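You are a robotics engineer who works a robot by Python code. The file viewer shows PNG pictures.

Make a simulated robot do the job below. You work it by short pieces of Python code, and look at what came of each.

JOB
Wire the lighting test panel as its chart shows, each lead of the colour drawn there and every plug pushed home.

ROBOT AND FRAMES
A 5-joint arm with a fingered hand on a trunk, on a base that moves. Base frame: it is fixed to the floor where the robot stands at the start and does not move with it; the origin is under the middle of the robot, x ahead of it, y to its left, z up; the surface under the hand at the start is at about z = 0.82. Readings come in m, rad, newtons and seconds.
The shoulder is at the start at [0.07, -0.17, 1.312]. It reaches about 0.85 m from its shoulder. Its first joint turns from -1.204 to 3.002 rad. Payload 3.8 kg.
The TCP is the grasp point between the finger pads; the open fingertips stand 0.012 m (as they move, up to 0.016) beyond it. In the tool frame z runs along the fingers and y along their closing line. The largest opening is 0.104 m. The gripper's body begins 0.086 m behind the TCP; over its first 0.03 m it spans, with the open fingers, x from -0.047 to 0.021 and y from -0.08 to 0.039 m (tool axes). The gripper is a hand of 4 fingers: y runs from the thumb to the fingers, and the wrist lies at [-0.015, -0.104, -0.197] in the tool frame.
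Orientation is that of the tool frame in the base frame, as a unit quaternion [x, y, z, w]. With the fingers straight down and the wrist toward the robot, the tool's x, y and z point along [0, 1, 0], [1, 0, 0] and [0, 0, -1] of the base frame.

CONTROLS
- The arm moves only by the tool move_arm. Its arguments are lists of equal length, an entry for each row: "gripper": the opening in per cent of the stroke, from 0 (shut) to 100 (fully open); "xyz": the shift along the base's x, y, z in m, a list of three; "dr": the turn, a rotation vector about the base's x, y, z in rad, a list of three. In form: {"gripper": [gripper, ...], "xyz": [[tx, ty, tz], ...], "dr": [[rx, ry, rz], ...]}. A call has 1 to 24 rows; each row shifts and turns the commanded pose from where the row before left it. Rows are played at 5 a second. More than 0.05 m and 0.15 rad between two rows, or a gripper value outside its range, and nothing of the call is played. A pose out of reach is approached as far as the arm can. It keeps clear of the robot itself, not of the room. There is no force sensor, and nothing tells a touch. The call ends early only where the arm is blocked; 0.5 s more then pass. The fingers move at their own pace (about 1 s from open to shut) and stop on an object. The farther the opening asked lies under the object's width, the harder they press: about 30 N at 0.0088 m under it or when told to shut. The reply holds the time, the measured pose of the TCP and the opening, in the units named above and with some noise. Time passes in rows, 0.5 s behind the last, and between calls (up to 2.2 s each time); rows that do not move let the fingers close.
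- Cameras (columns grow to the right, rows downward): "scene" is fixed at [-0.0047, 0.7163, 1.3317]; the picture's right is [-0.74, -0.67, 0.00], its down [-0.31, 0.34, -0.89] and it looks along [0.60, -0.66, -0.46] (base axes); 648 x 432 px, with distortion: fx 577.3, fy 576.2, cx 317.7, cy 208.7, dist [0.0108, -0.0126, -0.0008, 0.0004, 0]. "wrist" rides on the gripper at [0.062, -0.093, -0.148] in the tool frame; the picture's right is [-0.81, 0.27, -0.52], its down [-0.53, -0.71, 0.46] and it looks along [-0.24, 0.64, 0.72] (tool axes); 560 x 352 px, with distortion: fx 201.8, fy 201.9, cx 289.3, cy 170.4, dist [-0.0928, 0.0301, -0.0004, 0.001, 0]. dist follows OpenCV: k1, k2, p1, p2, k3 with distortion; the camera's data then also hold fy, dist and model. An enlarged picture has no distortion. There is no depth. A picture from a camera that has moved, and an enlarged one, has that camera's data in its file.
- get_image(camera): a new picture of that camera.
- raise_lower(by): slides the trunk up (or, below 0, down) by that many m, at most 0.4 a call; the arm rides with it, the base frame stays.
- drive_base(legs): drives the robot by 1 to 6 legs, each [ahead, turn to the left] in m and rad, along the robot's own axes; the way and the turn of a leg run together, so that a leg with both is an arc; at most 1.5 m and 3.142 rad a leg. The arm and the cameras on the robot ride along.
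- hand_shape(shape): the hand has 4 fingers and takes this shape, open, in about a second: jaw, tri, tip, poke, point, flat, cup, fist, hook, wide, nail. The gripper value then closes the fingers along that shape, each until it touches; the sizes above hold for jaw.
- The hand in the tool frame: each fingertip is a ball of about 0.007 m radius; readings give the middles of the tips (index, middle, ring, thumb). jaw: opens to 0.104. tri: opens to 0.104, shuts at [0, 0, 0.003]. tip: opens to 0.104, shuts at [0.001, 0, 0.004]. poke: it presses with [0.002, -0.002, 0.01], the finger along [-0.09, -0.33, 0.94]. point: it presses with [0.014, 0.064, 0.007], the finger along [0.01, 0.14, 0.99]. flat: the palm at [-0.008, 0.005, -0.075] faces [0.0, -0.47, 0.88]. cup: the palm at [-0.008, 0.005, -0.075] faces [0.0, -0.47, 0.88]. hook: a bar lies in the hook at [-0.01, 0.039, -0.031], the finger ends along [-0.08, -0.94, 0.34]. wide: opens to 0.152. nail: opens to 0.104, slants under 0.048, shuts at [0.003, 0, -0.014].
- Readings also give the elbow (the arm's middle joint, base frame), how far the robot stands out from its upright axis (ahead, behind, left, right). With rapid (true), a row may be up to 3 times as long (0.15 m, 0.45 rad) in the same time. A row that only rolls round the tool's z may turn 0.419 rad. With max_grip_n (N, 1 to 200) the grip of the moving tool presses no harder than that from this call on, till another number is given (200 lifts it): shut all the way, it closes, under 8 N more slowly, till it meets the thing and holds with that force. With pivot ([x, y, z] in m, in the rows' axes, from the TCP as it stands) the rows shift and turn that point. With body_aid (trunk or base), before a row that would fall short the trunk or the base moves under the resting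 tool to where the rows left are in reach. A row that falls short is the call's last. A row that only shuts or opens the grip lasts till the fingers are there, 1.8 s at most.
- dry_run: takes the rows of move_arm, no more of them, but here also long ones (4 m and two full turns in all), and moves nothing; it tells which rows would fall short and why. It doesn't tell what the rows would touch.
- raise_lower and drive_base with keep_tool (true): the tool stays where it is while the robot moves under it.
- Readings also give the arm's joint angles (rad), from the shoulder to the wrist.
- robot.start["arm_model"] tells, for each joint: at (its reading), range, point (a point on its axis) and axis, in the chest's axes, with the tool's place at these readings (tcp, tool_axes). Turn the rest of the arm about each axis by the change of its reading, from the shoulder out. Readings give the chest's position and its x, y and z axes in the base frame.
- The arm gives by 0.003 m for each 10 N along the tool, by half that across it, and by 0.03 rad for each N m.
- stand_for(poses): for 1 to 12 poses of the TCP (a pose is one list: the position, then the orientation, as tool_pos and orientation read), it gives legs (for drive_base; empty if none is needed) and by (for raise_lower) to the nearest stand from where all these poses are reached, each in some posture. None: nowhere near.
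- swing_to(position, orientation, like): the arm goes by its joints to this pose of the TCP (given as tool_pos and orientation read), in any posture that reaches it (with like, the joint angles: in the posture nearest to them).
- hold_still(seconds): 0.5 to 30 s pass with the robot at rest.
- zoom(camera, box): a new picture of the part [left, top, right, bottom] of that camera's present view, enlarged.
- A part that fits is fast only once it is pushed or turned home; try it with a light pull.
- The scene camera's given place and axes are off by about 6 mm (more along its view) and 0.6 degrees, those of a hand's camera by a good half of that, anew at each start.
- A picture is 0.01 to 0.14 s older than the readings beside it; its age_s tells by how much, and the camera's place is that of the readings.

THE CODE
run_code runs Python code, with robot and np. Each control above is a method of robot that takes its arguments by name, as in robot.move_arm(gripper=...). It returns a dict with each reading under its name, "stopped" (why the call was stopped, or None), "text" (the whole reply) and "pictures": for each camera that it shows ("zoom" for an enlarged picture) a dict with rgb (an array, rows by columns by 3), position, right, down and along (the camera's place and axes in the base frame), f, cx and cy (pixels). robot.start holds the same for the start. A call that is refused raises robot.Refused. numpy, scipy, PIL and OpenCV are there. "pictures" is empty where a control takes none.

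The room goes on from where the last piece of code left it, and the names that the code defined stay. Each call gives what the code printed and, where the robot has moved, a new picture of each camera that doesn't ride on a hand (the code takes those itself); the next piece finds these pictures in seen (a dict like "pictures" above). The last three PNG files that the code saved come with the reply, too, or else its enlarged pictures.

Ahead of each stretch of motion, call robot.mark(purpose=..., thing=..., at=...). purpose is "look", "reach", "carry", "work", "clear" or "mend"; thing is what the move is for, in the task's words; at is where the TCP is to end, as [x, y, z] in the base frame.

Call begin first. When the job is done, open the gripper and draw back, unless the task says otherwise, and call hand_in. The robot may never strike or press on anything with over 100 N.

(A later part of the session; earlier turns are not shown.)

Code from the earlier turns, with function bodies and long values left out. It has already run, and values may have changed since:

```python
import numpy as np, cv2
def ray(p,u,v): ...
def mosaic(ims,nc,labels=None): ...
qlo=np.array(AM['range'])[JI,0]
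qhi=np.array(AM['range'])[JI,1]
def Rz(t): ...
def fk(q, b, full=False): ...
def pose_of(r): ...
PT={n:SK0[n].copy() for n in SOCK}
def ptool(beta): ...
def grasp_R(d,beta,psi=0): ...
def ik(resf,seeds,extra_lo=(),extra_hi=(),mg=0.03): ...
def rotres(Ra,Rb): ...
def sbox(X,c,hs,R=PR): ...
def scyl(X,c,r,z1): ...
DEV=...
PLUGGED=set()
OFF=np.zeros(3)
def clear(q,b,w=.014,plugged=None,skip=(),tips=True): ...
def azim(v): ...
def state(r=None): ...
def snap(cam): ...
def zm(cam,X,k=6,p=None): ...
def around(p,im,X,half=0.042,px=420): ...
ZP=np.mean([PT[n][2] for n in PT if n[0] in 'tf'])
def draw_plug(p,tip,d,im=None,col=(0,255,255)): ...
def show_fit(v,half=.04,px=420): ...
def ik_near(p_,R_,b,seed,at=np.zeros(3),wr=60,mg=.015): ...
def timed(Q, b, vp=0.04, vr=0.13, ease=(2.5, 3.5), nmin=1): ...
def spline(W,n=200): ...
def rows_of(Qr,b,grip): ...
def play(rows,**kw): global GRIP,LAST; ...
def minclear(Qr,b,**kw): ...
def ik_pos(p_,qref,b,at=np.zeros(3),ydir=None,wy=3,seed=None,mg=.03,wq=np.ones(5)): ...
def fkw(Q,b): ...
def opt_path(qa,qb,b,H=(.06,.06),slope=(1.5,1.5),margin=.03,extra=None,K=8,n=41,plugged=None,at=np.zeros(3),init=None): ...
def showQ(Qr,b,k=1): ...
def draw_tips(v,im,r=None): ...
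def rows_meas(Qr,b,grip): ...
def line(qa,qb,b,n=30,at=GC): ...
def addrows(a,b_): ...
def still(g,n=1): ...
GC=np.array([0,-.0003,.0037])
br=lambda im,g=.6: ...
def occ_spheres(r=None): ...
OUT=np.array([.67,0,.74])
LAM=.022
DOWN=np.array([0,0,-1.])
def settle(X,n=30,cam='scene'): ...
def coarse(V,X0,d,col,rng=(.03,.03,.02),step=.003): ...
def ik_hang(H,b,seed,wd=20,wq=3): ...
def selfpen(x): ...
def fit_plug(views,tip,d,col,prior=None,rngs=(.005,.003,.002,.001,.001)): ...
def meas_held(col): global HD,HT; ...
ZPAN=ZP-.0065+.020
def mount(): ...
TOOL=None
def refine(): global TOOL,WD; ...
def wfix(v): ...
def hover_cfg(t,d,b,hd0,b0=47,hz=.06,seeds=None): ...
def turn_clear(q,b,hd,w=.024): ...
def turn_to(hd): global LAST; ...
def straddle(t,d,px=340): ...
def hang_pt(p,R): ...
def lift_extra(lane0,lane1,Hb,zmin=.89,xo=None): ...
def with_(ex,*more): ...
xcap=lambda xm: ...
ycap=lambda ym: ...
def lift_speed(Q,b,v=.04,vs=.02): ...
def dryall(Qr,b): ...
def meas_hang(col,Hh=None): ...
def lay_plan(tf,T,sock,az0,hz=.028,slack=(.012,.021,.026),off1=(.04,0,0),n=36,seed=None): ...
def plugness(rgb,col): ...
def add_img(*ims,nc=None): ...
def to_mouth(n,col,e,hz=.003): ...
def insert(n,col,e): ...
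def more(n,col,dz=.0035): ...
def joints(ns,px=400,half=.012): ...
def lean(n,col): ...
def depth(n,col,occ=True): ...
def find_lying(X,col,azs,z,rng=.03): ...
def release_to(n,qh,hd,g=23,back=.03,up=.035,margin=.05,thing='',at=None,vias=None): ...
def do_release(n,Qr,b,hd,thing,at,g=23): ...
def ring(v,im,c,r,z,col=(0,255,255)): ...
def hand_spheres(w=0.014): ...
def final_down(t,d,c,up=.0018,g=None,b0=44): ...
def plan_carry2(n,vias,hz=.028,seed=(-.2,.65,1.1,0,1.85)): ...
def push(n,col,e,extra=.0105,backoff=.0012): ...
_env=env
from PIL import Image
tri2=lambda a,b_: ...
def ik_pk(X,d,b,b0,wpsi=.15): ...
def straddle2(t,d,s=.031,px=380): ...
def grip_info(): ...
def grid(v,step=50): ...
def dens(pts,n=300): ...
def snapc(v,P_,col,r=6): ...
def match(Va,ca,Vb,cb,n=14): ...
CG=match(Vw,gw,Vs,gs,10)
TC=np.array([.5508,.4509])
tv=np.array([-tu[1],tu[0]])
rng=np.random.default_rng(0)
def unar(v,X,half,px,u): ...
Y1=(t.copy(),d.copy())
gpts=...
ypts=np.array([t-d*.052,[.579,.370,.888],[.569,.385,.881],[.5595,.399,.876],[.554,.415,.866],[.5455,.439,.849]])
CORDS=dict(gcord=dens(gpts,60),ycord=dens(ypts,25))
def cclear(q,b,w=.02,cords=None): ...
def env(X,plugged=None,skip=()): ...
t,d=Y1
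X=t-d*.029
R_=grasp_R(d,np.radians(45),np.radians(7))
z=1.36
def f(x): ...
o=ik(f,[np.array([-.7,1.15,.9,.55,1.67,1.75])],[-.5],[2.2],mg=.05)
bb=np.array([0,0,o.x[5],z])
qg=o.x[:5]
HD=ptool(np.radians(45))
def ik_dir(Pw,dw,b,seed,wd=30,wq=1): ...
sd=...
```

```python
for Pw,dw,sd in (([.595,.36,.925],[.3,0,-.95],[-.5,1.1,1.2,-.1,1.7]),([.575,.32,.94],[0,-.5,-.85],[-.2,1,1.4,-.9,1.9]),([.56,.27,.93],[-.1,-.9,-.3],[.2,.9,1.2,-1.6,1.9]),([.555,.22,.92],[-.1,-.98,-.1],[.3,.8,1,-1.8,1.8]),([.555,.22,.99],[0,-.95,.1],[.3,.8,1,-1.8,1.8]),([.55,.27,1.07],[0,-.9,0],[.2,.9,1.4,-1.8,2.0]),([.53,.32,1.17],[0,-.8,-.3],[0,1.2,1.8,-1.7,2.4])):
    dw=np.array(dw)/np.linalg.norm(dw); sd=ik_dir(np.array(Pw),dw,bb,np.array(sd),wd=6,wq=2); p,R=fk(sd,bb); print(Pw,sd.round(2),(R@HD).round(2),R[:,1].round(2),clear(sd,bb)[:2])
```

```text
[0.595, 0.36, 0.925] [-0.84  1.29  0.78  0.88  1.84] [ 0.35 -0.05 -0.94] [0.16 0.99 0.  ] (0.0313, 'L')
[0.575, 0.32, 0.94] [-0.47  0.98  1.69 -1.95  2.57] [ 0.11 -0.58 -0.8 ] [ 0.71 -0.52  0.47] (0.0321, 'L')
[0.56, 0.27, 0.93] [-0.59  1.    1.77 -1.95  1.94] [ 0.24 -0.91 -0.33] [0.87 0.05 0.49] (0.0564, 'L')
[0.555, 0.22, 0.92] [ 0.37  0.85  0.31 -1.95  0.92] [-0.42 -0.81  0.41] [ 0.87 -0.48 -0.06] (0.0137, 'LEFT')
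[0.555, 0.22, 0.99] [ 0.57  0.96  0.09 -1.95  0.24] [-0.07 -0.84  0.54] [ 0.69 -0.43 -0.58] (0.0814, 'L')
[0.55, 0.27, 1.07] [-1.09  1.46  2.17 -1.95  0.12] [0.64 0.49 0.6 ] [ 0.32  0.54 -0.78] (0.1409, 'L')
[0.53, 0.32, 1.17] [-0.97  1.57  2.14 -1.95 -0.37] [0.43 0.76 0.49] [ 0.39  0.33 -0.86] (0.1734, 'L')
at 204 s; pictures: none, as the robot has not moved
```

```python
def ik_y(Pw,b,seed,yd=(0,1,0),wy=10,wd=10,wq=.5):
    def f(x):
        p,R=fk(x,b); return np.r_[(p+R@GC-Pw)*1000,(R@HD-DOWN)*wd,(R[:,0]@np.array(yd,float))*wy,(x-seed)*wq,selfpen(x)*100]
    return ik(f,[np.array(seed,float)],mg=.08).x
def rep(q,b,tag=''):
    p,R=fk(q,b); print(tag,p.round(3),q.round(2),'d',(R@HD).round(2),'y',R[:,1].round(2),clear(q,b)[:2])
sd=qg
for Pw in ([.595,.362,.925],[.55,.36,.94],[.50,.345,.94]): sd=ik_y(np.array(Pw),bb,sd); rep(sd,bb,'1.79')
s0=sd
for hd,z in ((1.53,1.36),(1.53,1.42),(1.4,1.36)):
    b2=np.array([0,0,hd,z]); sd=s0; rep(sd,b2,'after turn')
    for Pw in ([.555,.21,.93],[.555,.20,.98],[.55,.24,1.06],[.53,.30,1.15]): sd=ik_y(np.array(Pw),b2,sd); rep(sd,b2,str((hd,z)))
for hd,z in ((1.15,1.36),(1.0,1.36),(.9,1.36),(1.15,1.42)):
    b2=np.array([0,0,hd,z]); o=ik_hang(np.array([.45,.082,.875]),b2,np.array([-.9,1.9,1.4,1.3,1.8]),wd=10,wq=1); rep(o.x,b2,'T1 %s %.1f'%((hd,z),o.cost))
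```

```text
1.79 [0.597 0.361 0.928] [-0.54  1.09  0.49  1.12  1.92] d [ 0.12  0.11 -0.99] y [0.39 0.91 0.15] (0.0302, 'L')
1.79 [0.552 0.36  0.943] [-0.69  1.17  0.69  1.14  1.93] d [ 0.06  0.07 -1.  ] y [0.19 0.98 0.08] (0.0475, 'L')
1.79 [0.503 0.345 0.943] [-0.82  1.23  0.86  1.15  1.91] d [ 0.01  0.01 -1.  ] y [0.02 1.   0.01] (0.0561, 'LEFT')
after turn [0.574 0.207 0.943] [-0.82  1.23  0.86  1.15  1.91] d [ 0.01  0.01 -1.  ] y [0.27 0.96 0.01] (0.0712, 'chart')
(1.53, 1.36) [0.557 0.21  0.933] [-0.83  1.23  0.93  1.12  1.78] d [ 0.07  0.06 -1.  ] y [0.19 0.98 0.07] (0.0657, 'fuses')
(1.53, 1.36) [0.558 0.2   0.983] [-0.91  1.37  0.88  1.33  1.83] d [ 0.  0. -1.] y [0.01 1.   0.  ] (0.0731, 'chart')
(1.53, 1.36) [0.553 0.241 1.062] [-0.91  1.56  0.84  1.54  1.96] d [-0.08 -0.06 -1.  ] y [-0.17  0.98 -0.05] (0.0822, 'chart')
(1.53, 1.36) [0.533 0.301 1.152] [-0.81  1.75  0.85  1.67  2.14] d [-0.12 -0.12 -0.99] y [-0.32  0.95 -0.08] (0.1217, 'chart')
after turn [0.574 0.207 1.003] [-0.82  1.23  0.86  1.15  1.91] d [ 0.01  0.01 -1.  ] y [0.27 0.96 0.01] (0.1012, 'chart')
(1.53, 1.42) [0.557 0.209 0.933] [-0.67  1.    0.85  1.    1.71] d [ 0.12  0.13 -0.98] y [0.42 0.89 0.17] (0.0644, 'fuses')
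(1.53, 1.42) [0.557 0.2   0.983] [-0.82  1.19  0.91  1.11  1.76] d [ 0.08  0.07 -0.99] y [0.21 0.97 0.08] (0.107, 'chart')
(1.53, 1.42) [0.553 0.24  1.063] [-0.88  1.44  0.93  1.29  1.91] d [-0.01 -0.   -1.  ] y [-0.01  1.   -0.  ] (0.1098, 'chart')
(1.53, 1.42) [0.533 0.301 1.152] [-0.83  1.66  0.94  1.46  2.08] d [-0.08 -0.07 -0.99] y [-0.19  0.98 -0.06] (0.1387, 'chart')
after turn [0.596 0.131 0.943] [-0.82  1.23  0.86  1.15  1.91] d [ 0.01  0.01 -1.  ] y [0.4  0.92 0.01] (0.0624, 'chart')
(1.4, 1.36) [0.557 0.209 0.933] [-0.75  1.23  1.12  0.9   1.8 ] d [ 0.11  0.11 -0.99] y [0.33 0.93 0.13] (0.0648, 'fuses')
(1.4, 1.36) [0.557 0.2   0.983] [-0.86  1.43  1.07  1.11  1.86] d [ 0.05  0.04 -1.  ] y [0.11 0.99 0.04] (0.0917, 'chart')
(1.4, 1.36) [0.553 0.241 1.063] [-0.84  1.63  1.04  1.31  2.  ] d [-0.03 -0.02 -1.  ] y [-0.06  1.   -0.02] (0.1009, 'chart')
(1.4, 1.36) [0.533 0.301 1.152] [-0.72  1.81  1.07  1.4   2.19] d [-0.06 -0.06 -1.  ] y [-0.17  0.98 -0.05] (0.143, 'chart')
T1 (1.15, 1.36) 3.5 [0.44  0.127 1.147] [-0.93  2.05  1.44  1.63  1.65] d [-0.26  0.   -0.97] y [-0.65  0.74  0.18] (0.1738, 'chart')
T1 (1.0, 1.36) 0.0 [0.473 0.122 1.14 ] [-0.82  2.11  1.5   1.32  1.81] d [-0.  0. -1.] y [-0.41  0.91  0.  ] (0.197, 'chart')
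T1 (0.9, 1.36) 0.1 [0.487 0.109 1.14 ] [-0.7   1.99  1.61  1.07  2.04] d [ 0. -0. -1.] y [-0.02  1.   -0.  ] (0.2171, 'chart')
T1 (1.15, 1.42) 0.6 [0.46  0.127 1.143] [-1.    1.98  1.4   1.41  1.64] d [-0.1   0.02 -0.99] y [-0.52  0.85  0.07] (0.1848, 'chart')
at 204 s; pictures: none, as the robot has not moved
```

```python
q0,b=state(); robot.mark(purpose='mend',thing='yellow plug that slipped and leans on the green cord',at=[float(x) for x in fk(qg,bb)[0]])
LAST=robot.raise_lower(by=float(1.36-b[3])); turn_to(bb[2]); q0,b=state(); t,d=Y1
def ik_gr2(X,d,b,seed,b0=45,psi=7,wb=.05,wp=.05):
    def f(x):
        p,R=fk(x[:5],b); return np.r_[(p+R@GC-X)*3000,rotres(R,grasp_R(d,x[5],x[6]))*100,(x[5]-np.radians(b0))/wb,(x[6]-np.radians(psi))/wp]
    o=ik(f,[np.r_[seed,np.radians(b0),np.radians(psi)]],[.4,-.6],[1.3,.6],mg=.03); print('grasp',round(o.cost,2),o.x[:5].round(3),np.degrees(o.x[5:]).round(1)); return o.x[:5]
qg=ik_gr2(t-d*.029,d,b,qg); pg,Rg=fk(qg,b); qh=ik_pos(pg+[.008,0,.06],qg,b,ydir=Rg[:,1],wy=6,mg=.05); print(np.degrees(rotres(fk(qh,b)[1],Rg)),clear(qh,b,.02),cclear(qh,b))
Q=opt_path(q0,qh,b,H=(0,.05),slope=(0,1.5),margin=.06,extra=lambda t,Q,p,R:selfpen(Q)*60); Qr=timed(Q,b,.045,.145,(2,3)); tx=dryall(Qr,b); mc=minclear(Qr,b,w=.024); cc=min(cclear(q,b) for q in Qr); showQ(Qr,b,3); print(tx,mc,cc)
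def refit2(t,d,col,prior=None,half=.04):
    refine(); V=[zm('scene',t-d*.026,6),wfix(zm('wrist',t-d*.026,6))]; V[1]['ss']=.0004; V[1]['wt']=.7
    for v in V: v['occ']=occ_spheres()
    t2,d2,info=fit_plug(V,t,d,col,prior,rngs=(.003,.002,.001,.001)); print('moved mm',((t2-t)*1000).round(1),'grip pt',((t2-d2*.029-t+d*.029)*1000).round(1),d2,info); Image.fromarray(mosaic([show_fit(v,half,420) for v in V],2)).save('m.png'); return t2,d2
if 'every row' in tx and mc[2][0]>.02 and cc[0]>.015:
    play(rows_meas(Qr,b,[0,20,20,20])); t2,d2=refit2(t,d,'y')
```

```text
t 207.1 stop None p [0.3672 0.5062 1.1041] w 0.0002 q [-0.234  1.061  2.327 -1.833  2.677] b [ 0.0012 -0.001   1.7884  1.3603] model err [-0.7  1.8 -0.2] [ 1.8 -1.6 -4. ]
grasp 0.0 [-0.792  1.19   0.937  0.499  1.637] [45.1  6.9]
[ 2.1553 13.0685  1.3433] (0.0349, 'L', [0.0, -0.017, 0.003]) (0.0218, 'gcord', [0.0, -0.017, 0.003])
[[ 0.368  0.504  1.104 -0.234  1.061  2.327 -1.833  2.677]
 [ 0.405  0.538  1.061 -0.377  1.189  2.112 -1.45   2.591]
 [ 0.458  0.566  1.01  -0.548  1.353  1.785 -0.858  2.468]
 [ 0.507  0.562  0.983 -0.679  1.467  1.456 -0.265  2.348]
 [ 0.555  0.517  0.978 -0.793  1.522  1.119  0.328  2.214]
 [ 0.601  0.412  0.972 -0.856  1.425  0.788  0.865  1.994]
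 [ 0.606  0.364  0.928 -0.776  1.248  0.725  0.894  1.83 ]]
every row is in reach (18, 19, (0.0337, 'L', [0.0, -0.019, 0.003])) (0.0218, 'gcord', [0.0, -0.017, 0.003])
t 211.0 stop None p [0.6069 0.3634 0.9289] w 0.0218 q [-0.775  1.248  0.717  0.901  1.829] b [ 0.0009 -0.0006  1.7878  1.36  ] model err [-0.8 -0.1  0.1] [-1.3  1.8  0.3]
refine ['TURN', 'FLASH', 'FOUT', 'VM', 'EARTH', 'VP'] cost 5.1 tool-reading mm [ 0.8 -0.   0.5]
moved mm [-0.2  0.2 -0.1] grip pt [ 0.1 -0.2  0.1] [ 0.5371 -0.0516 -0.8419] [(85, 0.17, [0.0, 0.0]), (80, 0.07, [0.3, -0.3])]
at 211 s; pictures: scene, m.png
```

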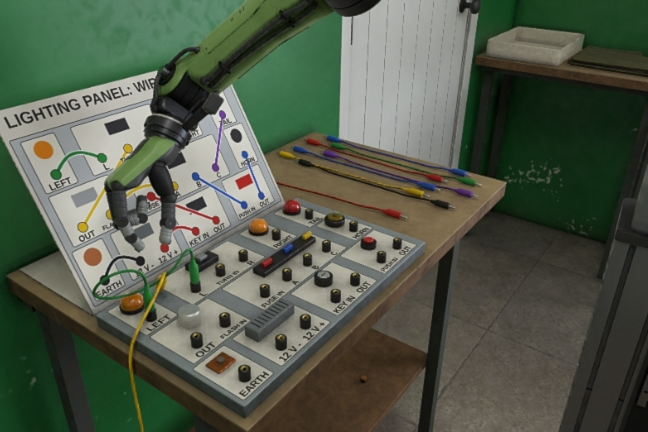

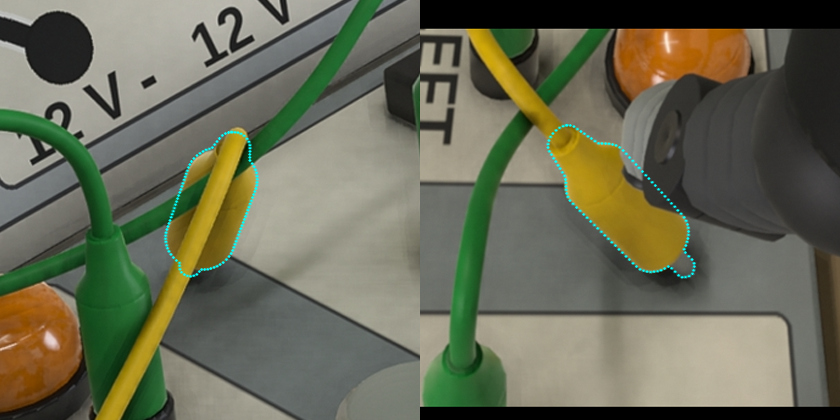

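```python
t,d=t2,d2; q0,b=state(); corr=TOOL[0]-fk(q0,b)[0]*.3-pose_of(LAST)[0]*.7; print(corr)
X=t-d*.029; Rg=fk(qg,b)[1]; Xg=X-(Rg@OUT)*.0005-corr*.7
qg=ik_gr2(Xg,d,b,qg); pg,Rg=fk(qg,b); qa=ik_pos(Xg+[.006,0,.024],qg,b,at=GC,ydir=Rg[:,1],wy=8)
Qr=timed(np.r_[line(q0,qa,b,20),line(qa,qg,b,12)[1:]],b,[.018,.014,.007],.1,(1.5,2)); tx=dryall(Qr,b); print(tx,[(clear(q,b,.021)[0],cclear(q,b,.021)[0]) for q in Qr])
def straddle3(t,d,s=.029,px=420):
    w=refine(); p,R=TOOL; g=p+R@GC; c=R.T@(t-d*s-g); hd=R.T@d; print('plug - GC: along %.1f y %.1f out %.1f'%(c@hd*1000,c[1]*1000,c@np.cross([0,1.,0],hd)*1000),'dir in tool',hd.round(3),'w',LAST['width'],np.array(LAST['fingertips'])[[0,3]].round(4).tolist())
    V=[zm('scene',t-d*.026,6),wfix(zm('wrist',t-d*.026,6))]; Image.fromarray(mosaic([around(v,draw_tips(v,draw_plug(v,t,d,br(v['rgb'],.8))),t-d*.026,.035,px) for v in V],2)).save('m.png'); return R@c
if 'every row' in tx:
    play(rows_meas(Qr,b,20)); c=straddle3(t,d)
```

```text
[ 0.0006 -0.      0.0005]
grasp 0.05 [-0.786  1.186  0.928  0.514  1.626] [44.5  7.7]
every row is in reach [(0.0357, 0.0229), (0.0317, 0.0203), (0.0238, 0.0159), (0.0194, 0.0152), (0.0148, 0.011), (0.0104, 0.0088), (0.0073, 0.007), (0.0065, 0.0067)]
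t 212.6 stop None p [0.597  0.3635 0.8679] w 0.0218 q [-0.787  1.185  0.93   0.511  1.625] b [ 0.0009 -0.0005  1.7877  1.3599] model err [-0.8  0.2  0.7] [0.3 0.2 1.9]
refine ['TURN', 'FLASH', 'FOUT', 'FUSE', 'EARTH'] cost 4.2 tool-reading mm [ 1.2 -0.4 -0.6]
plug - GC: along -0.7 y 0.9 out -0.3 dir in tool [-0.699  0.     0.715] w 0.0218 [[-0.0002, 0.0171, 0.0043], [0.0003, -0.0183, 0.0033]]
at 213 s; pictures: scene, m.png
```

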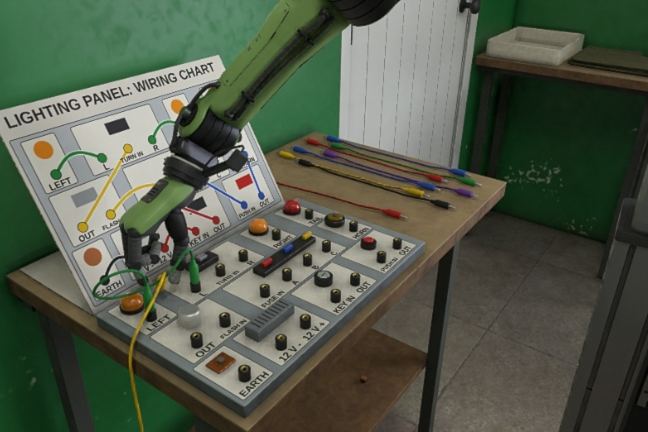

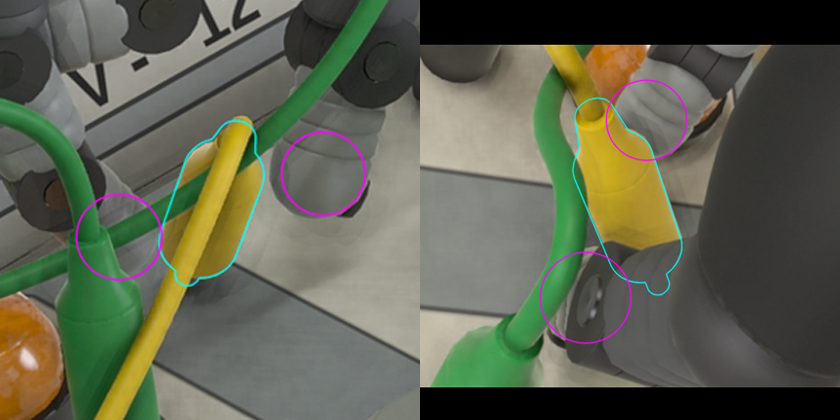

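```python
q0,b=state(); p0,R0_=fk(q0,b); dx=R0_@(-OUT*.0008+np.array([0,.0008,0])); q1=ik_near(p0+dx,R0_,b,q0)
play(addrows(rows_of(np.array([q0,q1]),b,20),still(0,4)),max_grip_n=7); grip_info()
ft=np.array(LAST['fingertips']); m=(ft[0]+ft[3])/2; p,R=pose_of(LAST); HD=R.T@d; HT=R.T@(t-p); HT[1]+=(m-(HT-HD*.029))[1]
def held(col,px=420,half=.035):
    V=meas_held(col); c=HT-HD*((HT-GC)@HD); print('   out_GC %.1f'%((c-GC)@np.cross([0,1.,0],HD)*1000)); Image.fromarray(mosaic([show_fit(v,half,px) for v in V],2)).save('m.png'); return V
V=held('y')
```

```text
t 214.7 stop None p [0.5972 0.3632 0.8683] w 0.0122 q [-0.789  1.189  0.929  0.513  1.627] b [ 0.0008 -0.0005  1.7877  1.3599] model err [-1.2 -0.6 -0.1] [ 1.5  1.3 -0.1]
t 214.7 w 0.0122 [ 1.  11.6  2.5] [ -0.7 -11.1   1.8] gap 22.8 dOUT 1.7
refine ['TURN', 'FLASH', 'FOUT', 'FUSE', 'EARTH'] cost 2.9 tool-reading mm [ 1.3  0.  -0.2]
held [-0.021   0.0004  0.0229] [-0.7337 -0.0206  0.6791] beta 47.2 out 0.9 s 29.6 y 0.8 [(64, 0.04, [-0.2, 0.4]), (65, 0.11, [0.1, -0.2])]
   out_GC -0.1
at 215 s; pictures: scene, m.png
```

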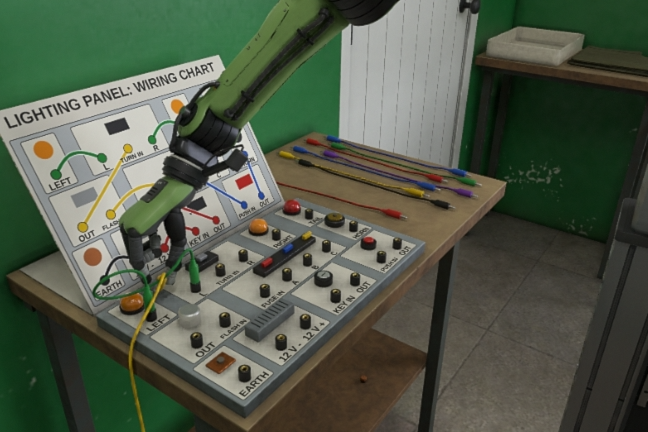

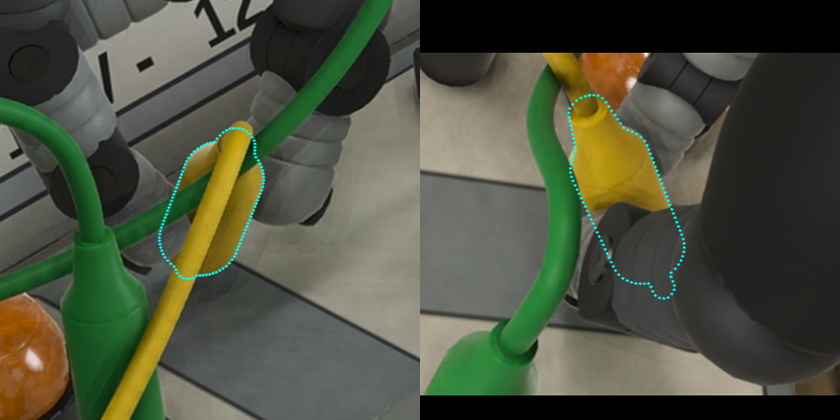

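```python
q0,b=state(); p0,R0_=fk(q0,b); g0=p0+R0_@GC
qa=ik_pos(g0+[.004,0,.03],q0,b,at=GC,ydir=R0_[:,1],wy=6); qb=ik_y(g0+[-.008,0,.078],b,qa); qc=ik_y(np.array([.545,.358,.95]),b,qb); qd=ik_y(np.array([.505,.345,.925]),b,qc)
Q=spline([q0,qa,qb,qc,qd],240); Qr=timed(Q,b,[.012,.022,.028,.025],.12,(2,2.5)); tx=dryall(Qr,b); print(tx,len(Qr),minclear(Qr[2:],b))
for q in Qr[::2]:
    p,R=fk(q,b); tipw=p+R@HT; print(tipw.round(3),(R@HD).round(2),'tip-gcord %.3f'%np.linalg.norm(CORDS['gcord']-tipw,axis=1).min(),cclear(q,b,.013,dict(g=CORDS['gcord']))[0])
for a in (0,.07,.14,.2,.26):
    b2=b-[0,0,a,0]; print(a,fk(qd,b2)[0].round(3),clear(qd,b2)[:2],cclear(qd,b2,.013,dict(g=CORDS['gcord']))[0])
if 'every row' in tx:
    robot.mark(purpose='mend',thing='yellow lead, drawn back in over the panel',at=[float(x) for x in fk(qd,b)[0]])
    play(rows_of(Qr,b,0),max_grip_n=12); grip_info(); V=held('y',380); add_img(zm('scene',np.array([.53,.43,.83]),2.2)['rgb'])
```

```text
every row is in reach 14 (0, 12, (0.0139, 'L', [0.0, -0.02, -0.01]))
[0.614 0.363 0.842] [ 0.57 -0.08 -0.82] tip-gcord 0.052 0.0075
[0.614 0.362 0.853] [ 0.54 -0.08 -0.84] tip-gcord 0.045 0.0088
[0.617 0.365 0.88 ] [ 0.41 -0.04 -0.91] tip-gcord 0.038 0.0179
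[0.615 0.368 0.899] [ 0.25  0.03 -0.97] tip-gcord 0.039 0.0257
[0.586 0.368 0.918] [ 0.07  0.1  -0.99] tip-gcord 0.029 0.029
[0.54  0.359 0.919] [ 0.04  0.05 -1.  ] tip-gcord 0.042 0.0443
[0.509 0.348 0.899] [ 0.03  0.03 -1.  ] tip-gcord 0.066 0.0257
0 [0.508 0.345 0.928] (0.0404, 'L') 0.025
0.07 [0.531 0.309 0.928] (0.0306, 'L') 0.0142
0.14 [0.551 0.271 0.928] (0.0462, 'L') 0.038
0.2 [0.566 0.237 0.928] (0.0617, 'fuses') 0.0681
0.26 [0.579 0.203 0.928] (0.0609, 'chart') 0.1013
t 217.8 stop None p [0.5079 0.3453 0.9279] w 0.0109 q [-0.747  1.152  0.812  1.14   1.904] b [0.0007 0.0001 1.7877 1.3609] model err [ 0.4 -0.5 -1.2] [-1.9  1.1 -2.5]
t 217.8 w 0.0109 [ 1.4 11.7  4.1] [ -0.7 -11.1   1.8] gap 23.0 dOUT 3.1
refine ['FLASH', 'VM', 'EARTH', 'VP'] cost 1.9 tool-reading mm [ 0.3 -0.3 -0.3]
held [-0.0208 -0.0007  0.0221] [-0.7546 -0.057   0.6537] beta 49.1 out 0.6 s 28.5 y 0.6 [(95, 0.06, [0.0, 0.3]), (66, 0.12, [0.0, -0.2])]
   out_GC 0.3
at 219 s; pictures: scene, m.png
```

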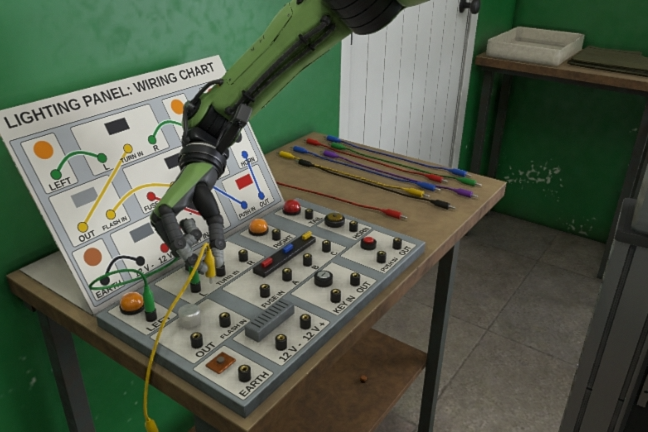

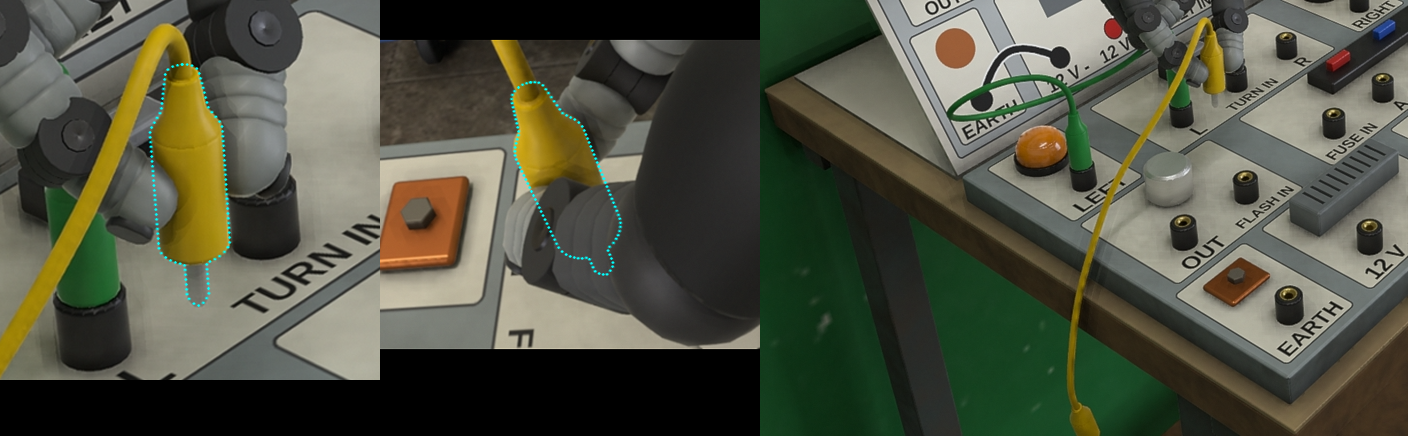

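```python
turn_to(state()[1][2]-.16); grip_info(); XE=np.array([.52,.455,.79]); settle(XE); V=held('y',380); v=zm('scene',XE,4); add_img(v['rgb'])
```

```text
t 220.5 stop None p [0.5551 0.2627 0.9271] w 0.0104 q [-0.747  1.152  0.812  1.138  1.906] b [0.     0.0002 1.6288 1.3612] model err [-0.3  1.2 -2.1] [-0.3 -1.  -0.8]
t 220.5 w 0.0104 [ 1.4 11.7  4.1] [  1.7 -10.9   3.1] gap 22.6 dOUT 0.5
refine ['R', 'FUSE', 'A', 'FLASH', 'VP', 'KIN'] cost 4.0 tool-reading mm [ 1.1 -2.   1.2]
held [-0.021  -0.0008  0.0221] [-0.7576 -0.0614  0.6498] beta 49.4 out -0.6 s 29.2 y 0.6 [(79, 0.09, [-0.0, 0.2]), (66, 0.17, [0.0, -0.1])]
   out_GC 0.3
at 221 s; pictures: scene, m.png
```

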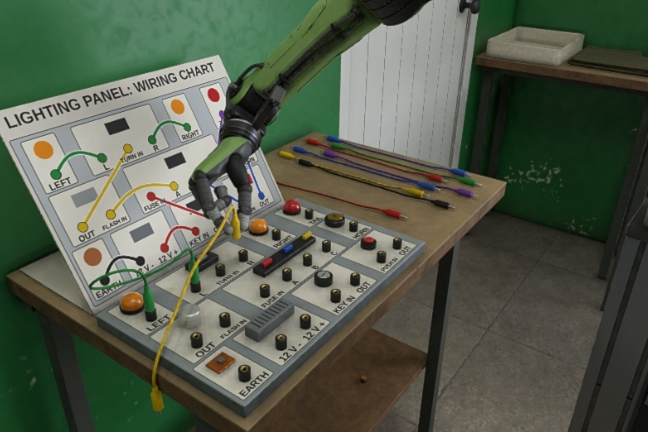

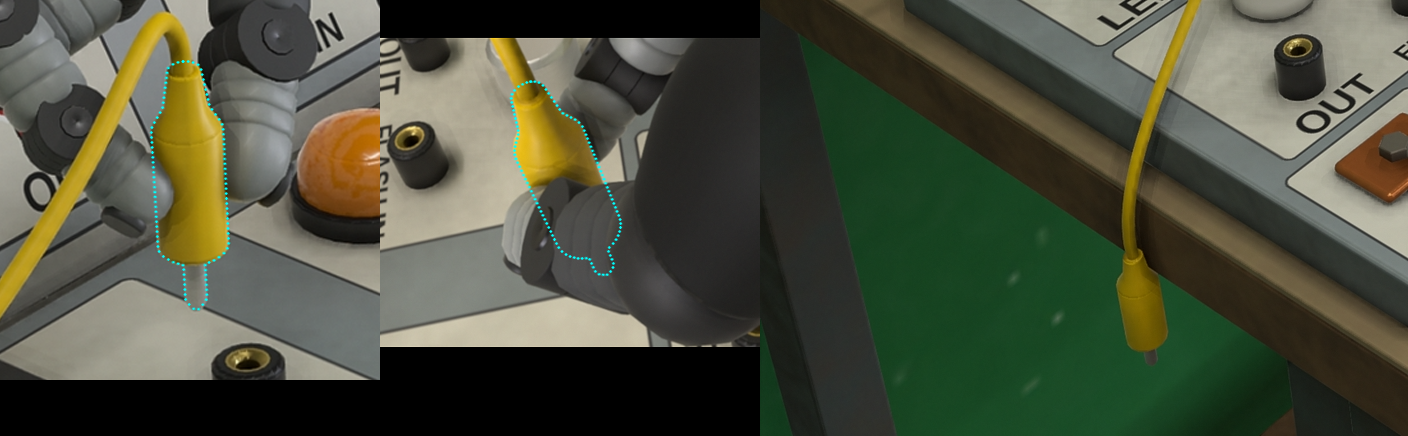

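```python
def fit2(t,d,prior=None):
    v=zm('scene',t-d*.026,6); t_,d_,info=fit_plug([v],t,d,'y',prior,rngs=(.005,.003,.002,.001)); return t_,d_,info,v
# first guess: along the ray through the tail, 9 mm outside the table side
o_,r_=ray(v,1135-760,255); nrm=np.r_[tv,0]; s_=((np.r_[TC,0]-o_)@nrm+.010)/(r_@nrm); tail2=o_+r_*s_; print('tail',tail2)
t2,d2,info,v2=fit2(tail2+DOWN*.052,DOWN,lambda t,d:np.r_[((t-d*.052-np.r_[TC,0])@nrm-.010)/.002,(d-DOWN)/.2]); print(t2,d2,info,'shoulder',t2-d2*.038,'off',(t2-d2*.038-np.r_[TC,0])@nrm)
ims=[show_fit(v2,.05,300)]
def step(dx,vp=.005):
    q0,b=state(); p0,R0_=fk(q0,b); q1=ik_y(p0+R0_@GC+np.array(dx),b,q0,wq=3); play(rows_of(timed(line(q0,q1,b,8),b,vp,.06,(1,1.2)),b,0))
for k in range(3):
    step([-.001,-.011,0]); z_=t2[2]
    v=zm('scene',t2-d2*.03,6); X0,s=coarse([v],t2+[0,0,.005],d2,'y',(0,0,.008),.001); t2,d2,info,v2=fit2(X0,d2,lambda t,d:np.r_[((t-d*.052-np.r_[TC,0])@nrm-.008)/.003,(d-d2)/.2])
    ims.append(show_fit(v2,.05,300)); print(k,'rose %.1f'%((t2[2]-z_)*1000),t2,d2,info,'shoulder z',(t2-d2*.038)[2])
    if t2[2]-z_<.003: break
grip_info(); V=held('y',300); add_img(*ims)
```

```text
tail [0.492  0.4529 0.8037]
[0.5006 0.4489 0.7485] [ 0.1016 -0.0586 -0.9931] [(123, 0.1, [0.0, -0.0])] shoulder [0.4967 0.4512 0.7863] off 0.00765556498506687
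t 222.8 stop None p [0.5564 0.2504 0.9279] w 0.009 q [-0.716  1.114  0.749  1.222  1.845] b [ 0.0009 -0.0002  1.6295  1.3607] model err [ 0.6  0.7 -0.8] [1.9 0.1 0.5]
0 rose -2.3 [0.5019 0.4509 0.7463] [ 0.0207  0.0307 -0.9993] [(124, 0.09, [0.0, -0.0])] shoulder z 0.7842393207627425
t 222.8 w 0.0090 [ 0.3 10.7  4. ] [  0.8 -10.7   3.2] gap 21.4 dOUT 0.3
refine ['R', 'FUSE', 'A', 'FLASH', 'KIN', 'VP'] cost 1.3 tool-reading mm [-0.4 -0.9  0.3]
held [-0.0229 -0.0013  0.0206] [-0.7984 -0.0731  0.5977] beta 53.2 out -0.5 s 29.0 y 0.9 [(88, 0.08, [-0.4, 0.5]), (64, 0.17, [0.0, -0.2])]
   out_GC -0.2
at 224 s; pictures: scene, m.png
```

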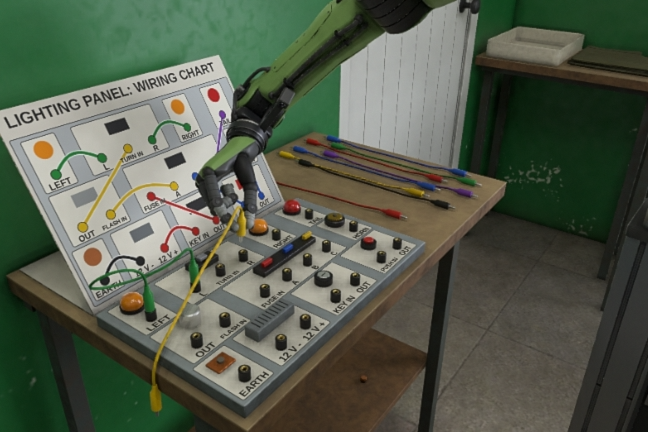

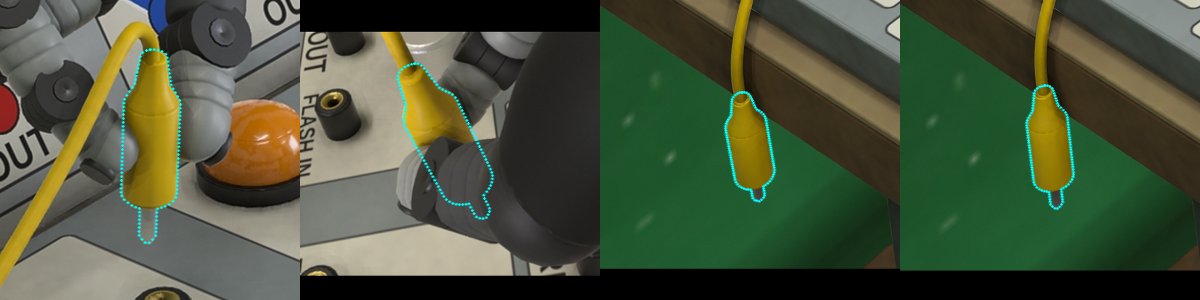

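```python
q0,b=state(); W=[q0]
for Pw in ([.535,.32,.96],[.51,.40,.98],[.488,.468,.98]): W.append(ik_y(np.array(Pw),b,W[-1],wy=4,wq=1)); rep(W[-1],b)
qtop=ik_y(np.array([.488,.468,1.155]),b,W[-1],wy=3,wq=1); rep(qtop,b,'top')
Q=spline(W,240); Qr=timed(Q,b,[.025,.03,.028,.018],.12,(2,3.5)); tx=dryall(Qr,b); mc=minclear(Qr,b); cc=min(cclear(q,b,.013,dict(g=CORDS['gcord'])) for q in Qr); print(tx,len(Qr),mc,cc)
if 'every row' in tx and mc[2][0]>.015:
    robot.mark(purpose='mend',thing='yellow lead, taken out past the table edge so that its plug hangs clear',at=[float(x) for x in fk(W[-1],b)[0]])
    play(rows_of(Qr,b,0)); grip_info(); print(settle(np.array([.48,.47,.78]))); V=held('y',380); w=snap('wrist'); add_img(zm('wrist',np.array([.48,.47,.78]),3,w)['rgb'])
```

```text
[0.538 0.319 0.962] [-0.65  1.18  0.87  1.14  2.02] d [ 0.01  0.01 -1.  ] y [0.27 0.96 0.09] (0.0614, 'L')
 [0.513 0.399 0.982] [-0.59  1.24  1.07  0.87  2.12] d [ 0.01  0.02 -1.  ] y [0.33 0.94 0.1 ] (0.0805, 'LEFT')
 [0.491 0.466 0.982] [-0.49  1.18  1.26  0.49  2.17] d [ 0.01  0.04 -1.  ] y [0.51 0.85 0.11] (0.0946, 'LEFT')
top [0.491 0.468 1.157] [-0.52  1.63  1.06  1.13  2.38] d [-0.  0. -1.] y [0.03 1.   0.07] (0.1651, 'chart')
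every row is in reach 13 (2, 13, (0.0543, 'L', [0.001, 0.014, 0.004])) (0.0427, 'g', [-0.028, 0.025, -0.037])
t 226.8 stop None p [0.4893 0.4678 0.9828] w 0.0089 q [-0.485  1.185  1.264  0.49   2.173] b [ 0.0008 -0.0003  1.6295  1.3607] model err [-0.1  0.7 -0.2] [0.1 1.1 1.1]
t 226.8 w 0.0089 [ 0.3 10.7  4. ] [ -0.6 -11.5   2.5] gap 22.3 dOUT 1.7
12
refine [] cost 0.1 tool-reading mm [-0.1 -0.4 -0.5]
held [-0.0228 -0.0004  0.0207] [-0.7886 -0.033   0.614 ] beta 52.1 out -0.1 s 28.6 y 1.0 [(85, 0.06, [-0.7, 0.5]), (52, 0.19, [0.0, -0.2])]
   out_GC -0.6
at 229 s; pictures: scene, m.png
```

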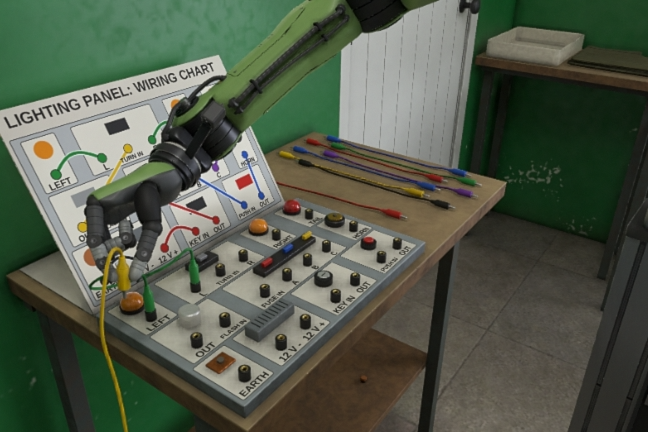

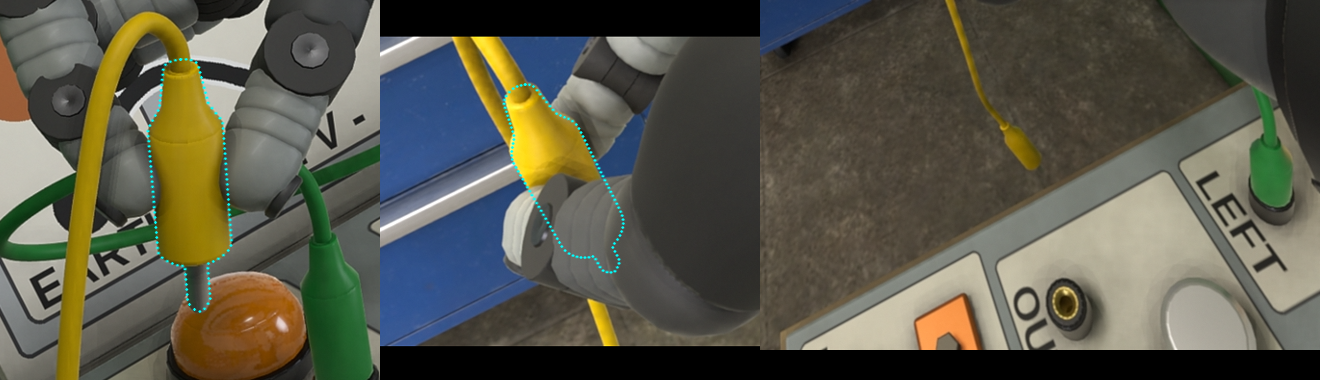

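```python
vw=zm('wrist',np.array([.48,.47,.78]),3); sc=snap('scene')
o1,r1=ray(vw,1005-760,128); best=None
for u in ((122,410),(126,428),(116,380)):
    o2,r2=ray(sc,*u); n2=np.cross(r2,[0,0,1.]); s_=((o2-o1)@n2)/(r1@n2); X=o1+r1*s_; print(u,X)
p,R=pose_of(LAST); ex=p+R@(HT-HD*.052); print('exit',ex,'offset',X-ex,'tool x,y',R[:,0],R[:,1],'model',hang_pt(p,R))
```

```text
(122, 410) [0.4681 0.5091 0.7584]
(126, 428) [0.4682 0.5088 0.7589]
(116, 380) [0.4682 0.5087 0.7591]
exit [0.4874 0.4677 1.0041] offset [-0.0191  0.041  -0.245 ] tool x,y [-0.5511  0.2214  0.8045] [0.5082 0.8537 0.1132] model [0.4444 0.4583 0.7166]
at 229 s; pictures: 1038_zoom.png
```

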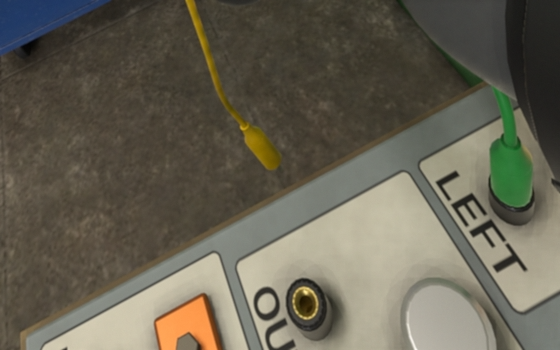

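```python
HK=-.56; HL=.355
def hang_pt(p,R):
    dw=R@HD; side=R@np.cross([0,1.,0],HD); thumb=-R[...,:,1]; hz=-dw+side*.6+thumb*HK*np.clip(-dw[...,2:3],0,1); hz[...,2]=0; hz=hz/np.maximum(np.linalg.norm(hz,axis=-1,keepdims=True),1e-6)
    ex=p+R@(HT-HD*.052); th=np.arccos(np.clip(dw[...,2],-1,1))
    H=ex+hz*(2*LAM*np.sin(th/2))[...,None]; H[...,2]=ex[...,2]-HL+2*.029*(1-np.cos(th/2)); return H
hang2=hang_pt
q0,b=state(); print(hang_pt(*fk(q0,b)))
HDE=1.0; b2=b.copy(); b2[2]=HDE
o=ik_hang(np.array([.45,.085,.885]),b2,np.array([-.82,2.1,1.5,1.3,1.8]),wd=10,wq=1); qT=o.x; rep(qT,b2,'T1 %.1f'%o.cost); rep(qT,b,'before turn'); print(hang_pt(*fk(qT,b)))
q1=ik_y(np.array([.488,.466,1.07]),b,q0,wy=2,wq=1); q2=ik_y(np.array([.475,.455,1.15]),b,q1,wy=2,wq=1); q3=ik_y((fk(qT,b)[0]+[.475,.455,1.19])/2,b,(q2+qT)/2,wy=0,wq=3)
Q=spline([q0,q1,q2,q3,qT],240); Qr=timed(Q,b,[.025,.03,.028,.022,.014],.1,(2.5,5)); pp,Rr,_=fkw(Qr,b); print(np.c_[hang_pt(pp,Rr),Qr,Rr@HD].round(2)[::2]); tx=dryall(Qr,b); print(tx,len(Qr),minclear(Qr,b))
print([hang_pt(*fk(qT,np.array([0,0,h_,b[3]]))).round(3) for h_ in np.linspace(b[2],HDE,5)])
Image.fromarray(seen['scene']['rgb'][:20,:20]).save('m.png')
```

```text
[0.4729 0.5085 0.7048]
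T1 0.1 [0.495 0.077 1.161] [-0.92  2.12  1.31  1.64  1.72] d [-0.01  0.01 -1.  ] y [-0.52  0.85  0.04] (0.1631, 'chart')
before turn [0.355 0.353 1.161] [-0.92  2.12  1.31  1.64  1.72] d [-0.01 -0.   -1.  ] y [-0.92  0.38  0.04] (0.2764, 'chart')
[0.3137 0.3331 0.885 ]
[[ 0.47  0.51  0.7  -0.48  1.18  1.26  0.49  2.17  0.01  0.09 -1.  ]
 [ 0.47  0.51  0.72 -0.51  1.26  1.25  0.56  2.21  0.01  0.07 -1.  ]
 [ 0.47  0.5   0.78 -0.57  1.44  1.2   0.77  2.31  0.    0.02 -1.  ]
 [ 0.46  0.5   0.84 -0.57  1.58  1.12  0.99  2.37 -0.   -0.01 -1.  ]
 [ 0.44  0.48  0.88 -0.57  1.67  1.07  1.19  2.35 -0.   -0.   -1.  ]
 [ 0.41  0.46  0.89 -0.6   1.73  1.09  1.33  2.28  0.01  0.   -1.  ]
 [ 0.38  0.43  0.9  -0.64  1.8   1.13  1.43  2.19  0.01  0.   -1.  ]
 [ 0.36  0.4   0.9  -0.7   1.87  1.18  1.51  2.08  0.02  0.01 -1.  ]
 [ 0.34  0.37  0.9  -0.77  1.96  1.22  1.57  1.96  0.02  0.01 -1.  ]
 [ 0.33  0.35  0.89 -0.85  2.04  1.27  1.61  1.83  0.01  0.01 -1.  ]
 [ 0.32  0.34  0.89 -0.9   2.1   1.3   1.63  1.75 -0.    0.   -1.  ]
 [ 0.31  0.33  0.88 -0.92  2.12  1.31  1.64  1.72 -0.01 -0.   -1.  ]]
every row is in reach 23 (0, 23, (0.0959, 'LEFT', [-0.026, -0.002, -0.043]))
[array([0.313, 0.333, 0.885]), array([0.361, 0.28 , 0.885]), array([0.401, 0.22 , 0.885]), array([0.43 , 0.155, 0.885]), array([0.449, 0.085, 0.885])]
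at 229 s; pictures: scene, m.png
```

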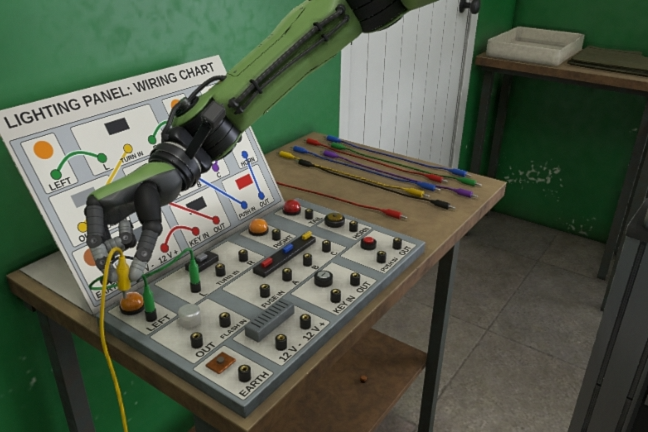

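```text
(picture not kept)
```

```python
robot.mark(purpose='mend',thing='yellow lead, lifted past the table edge and brought over the free patch of the panel',at=[float(x) for x in fk(qT,b2)[0]])
play(rows_of(Qr,b,0)); grip_info()
ft=np.array(LAST['fingertips'])
if np.linalg.norm(ft[0]-ft[3])>.018:
    turn_to(HDE); grip_info(); Hh=hang_pt(*pose_of(LAST)); print(settle(Hh+[0,0,.03],40)); V=held('y',300); a_=np.array(Image.open('m.png')); tf,df=meas_hang('y'); add_img(a_)
```

```text
t 234.1 stop None p [0.355  0.3529 1.1603] w 0.0089 q [-0.918  2.119  1.314  1.639  1.724] b [ 0.0007 -0.0001  1.6295  1.3607] model err [ 0.2 -0.3 -0.8] [ 0.3  0.7 -1.2]
t 234.1 w 0.0089 [ 0.3 10.7  4. ] [ -0.6 -11.5   2.5] gap 22.3 dOUT 1.7
t 236.7 stop None p [0.4956 0.0711 1.1607] w 0.0089 q [-0.92   2.122  1.312  1.641  1.719] b [ 0.001  -0.0015  0.9892  1.3601] model err [-0.8  0.8  0.2] [-1.5  2.1  1.6]
t 236.7 w 0.0089 [ 0.3 10.7  4. ] [ -0.6 -11.5   2.5] gap 22.3 dOUT 1.7
8
refine [] cost 0.2 tool-reading mm [0.  0.5 0.7]
held [-0.0221  0.0001  0.0221] [-0.751  -0.0038  0.6603] beta 48.7 out -0.3 s 28.9 y 0.6 [(43, 0.09, [-0.1, 0.3]), (47, 0.16, [-0.0, -0.1])]
   out_GC -0.7
in wrist True [319.7899 274.2244]
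hang 7.2 [0.4605 0.0796 0.8946] [ 0.2573  0.0603 -0.9644] vs model [ 8. -1. 12.] [(126, 0.09, [-0.0, 0.0]), (125, 0.08, [-0.0, 0.0])]
at 239 s; pictures: scene
```

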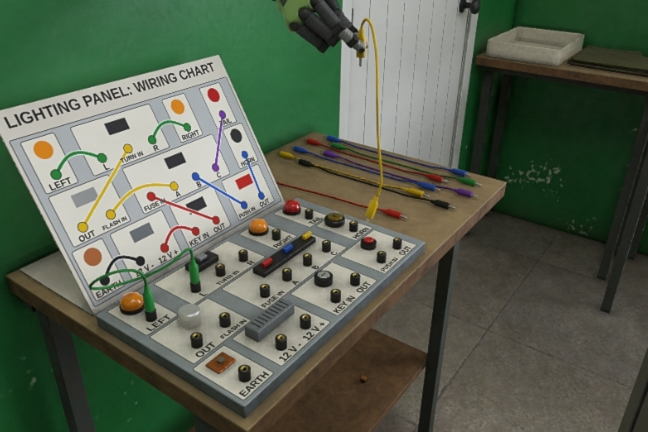

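```python
V=[zm('scene',tf+[0,0,.05],4),zm('wrist',tf+[0,0,.02],4)]; Image.fromarray(mosaic([v['rgb'] for v in V],2)).save('m.png')
q0,b=state(); print(tf,df,tf-df*.052)
for n in ('PIN','POUT','KOUT','C','B','KIN'): print(n,PT[n])
Qr,b=lay_plan(tf,np.array([.452,.088,ZPAN]),'TURN',55,slack=(.02,.04,.05),seed=[-.1,.45,1.4,-.3,1.6]); print(dryall(Qr,b))
```

```text
[0.4605 0.0796 0.8946] [ 0.2573  0.0603 -0.9644] [0.4471 0.0765 0.9448]
PIN [0.4277 0.0807 0.8549]
POUT [0.4331 0.031  0.8549]
KOUT [0.4195 0.1554 0.8549]
C [0.5116 0.1151 0.8549]
B [0.5062 0.1648 0.8549]
KIN [0.4141 0.2052 0.8549]
end r 0.218 az 64 tool az 86 [-0.0841  0.467   1.6789 -0.6419  1.6364]
[[ 0.5   0.07  1.16 -0.92  2.12  1.31  1.64  1.72 -0.08  0.   -1.  ]
 [ 0.49  0.07  1.15 -0.94  2.13  1.32  1.6   1.71 -0.05 -0.01 -1.  ]
 [ 0.49  0.08  1.13 -0.97  2.15  1.34  1.55  1.71 -0.03 -0.04 -1.  ]
 [ 0.49  0.08  1.12 -1.    2.17  1.35  1.49  1.7   0.   -0.06 -1.  ]
 [ 0.49  0.08  1.1  -1.03  2.18  1.36  1.44  1.7   0.03 -0.08 -1.  ]
 [ 0.5   0.1   1.1  -0.92  2.04  1.43  1.25  1.84  0.08 -0.06 -1.  ]
 [ 0.51  0.11  1.09 -0.82  1.9   1.48  1.06  1.97  0.08 -0.04 -1.  ]
 [ 0.53  0.13  1.07 -0.75  1.77  1.54  0.86  2.09  0.06 -0.02 -1.  ]
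 [ 0.54  0.15  1.06 -0.68  1.63  1.62  0.62  2.18  0.03  0.01 -1.  ]
 [ 0.55  0.17  1.04 -0.62  1.46  1.71  0.35  2.21  0.03  0.07 -1.  ]
 [ 0.56  0.19  1.02 -0.54  1.24  1.8   0.06  2.16  0.05  0.12 -0.99]
 [ 0.57  0.21  1.   -0.43  0.99  1.87 -0.25  2.05  0.07  0.14 -0.99]
 [ 0.58  0.24  0.97 -0.25  0.68  1.85 -0.54  1.85  0.05  0.09 -0.99]
 [ 0.58  0.26  0.93 -0.12  0.51  1.73 -0.64  1.69  0.01  0.02 -1.  ]
 [ 0.58  0.27  0.91 -0.08  0.47  1.68 -0.64  1.64  0.    0.   -1.  ]]
path error 0.0004341428185560973 29 (28, 29, (0.0411, 'L', [0.0, -0.014, 0.003]))
every row is in reach
at 239 s; pictures: scene, m.png
```

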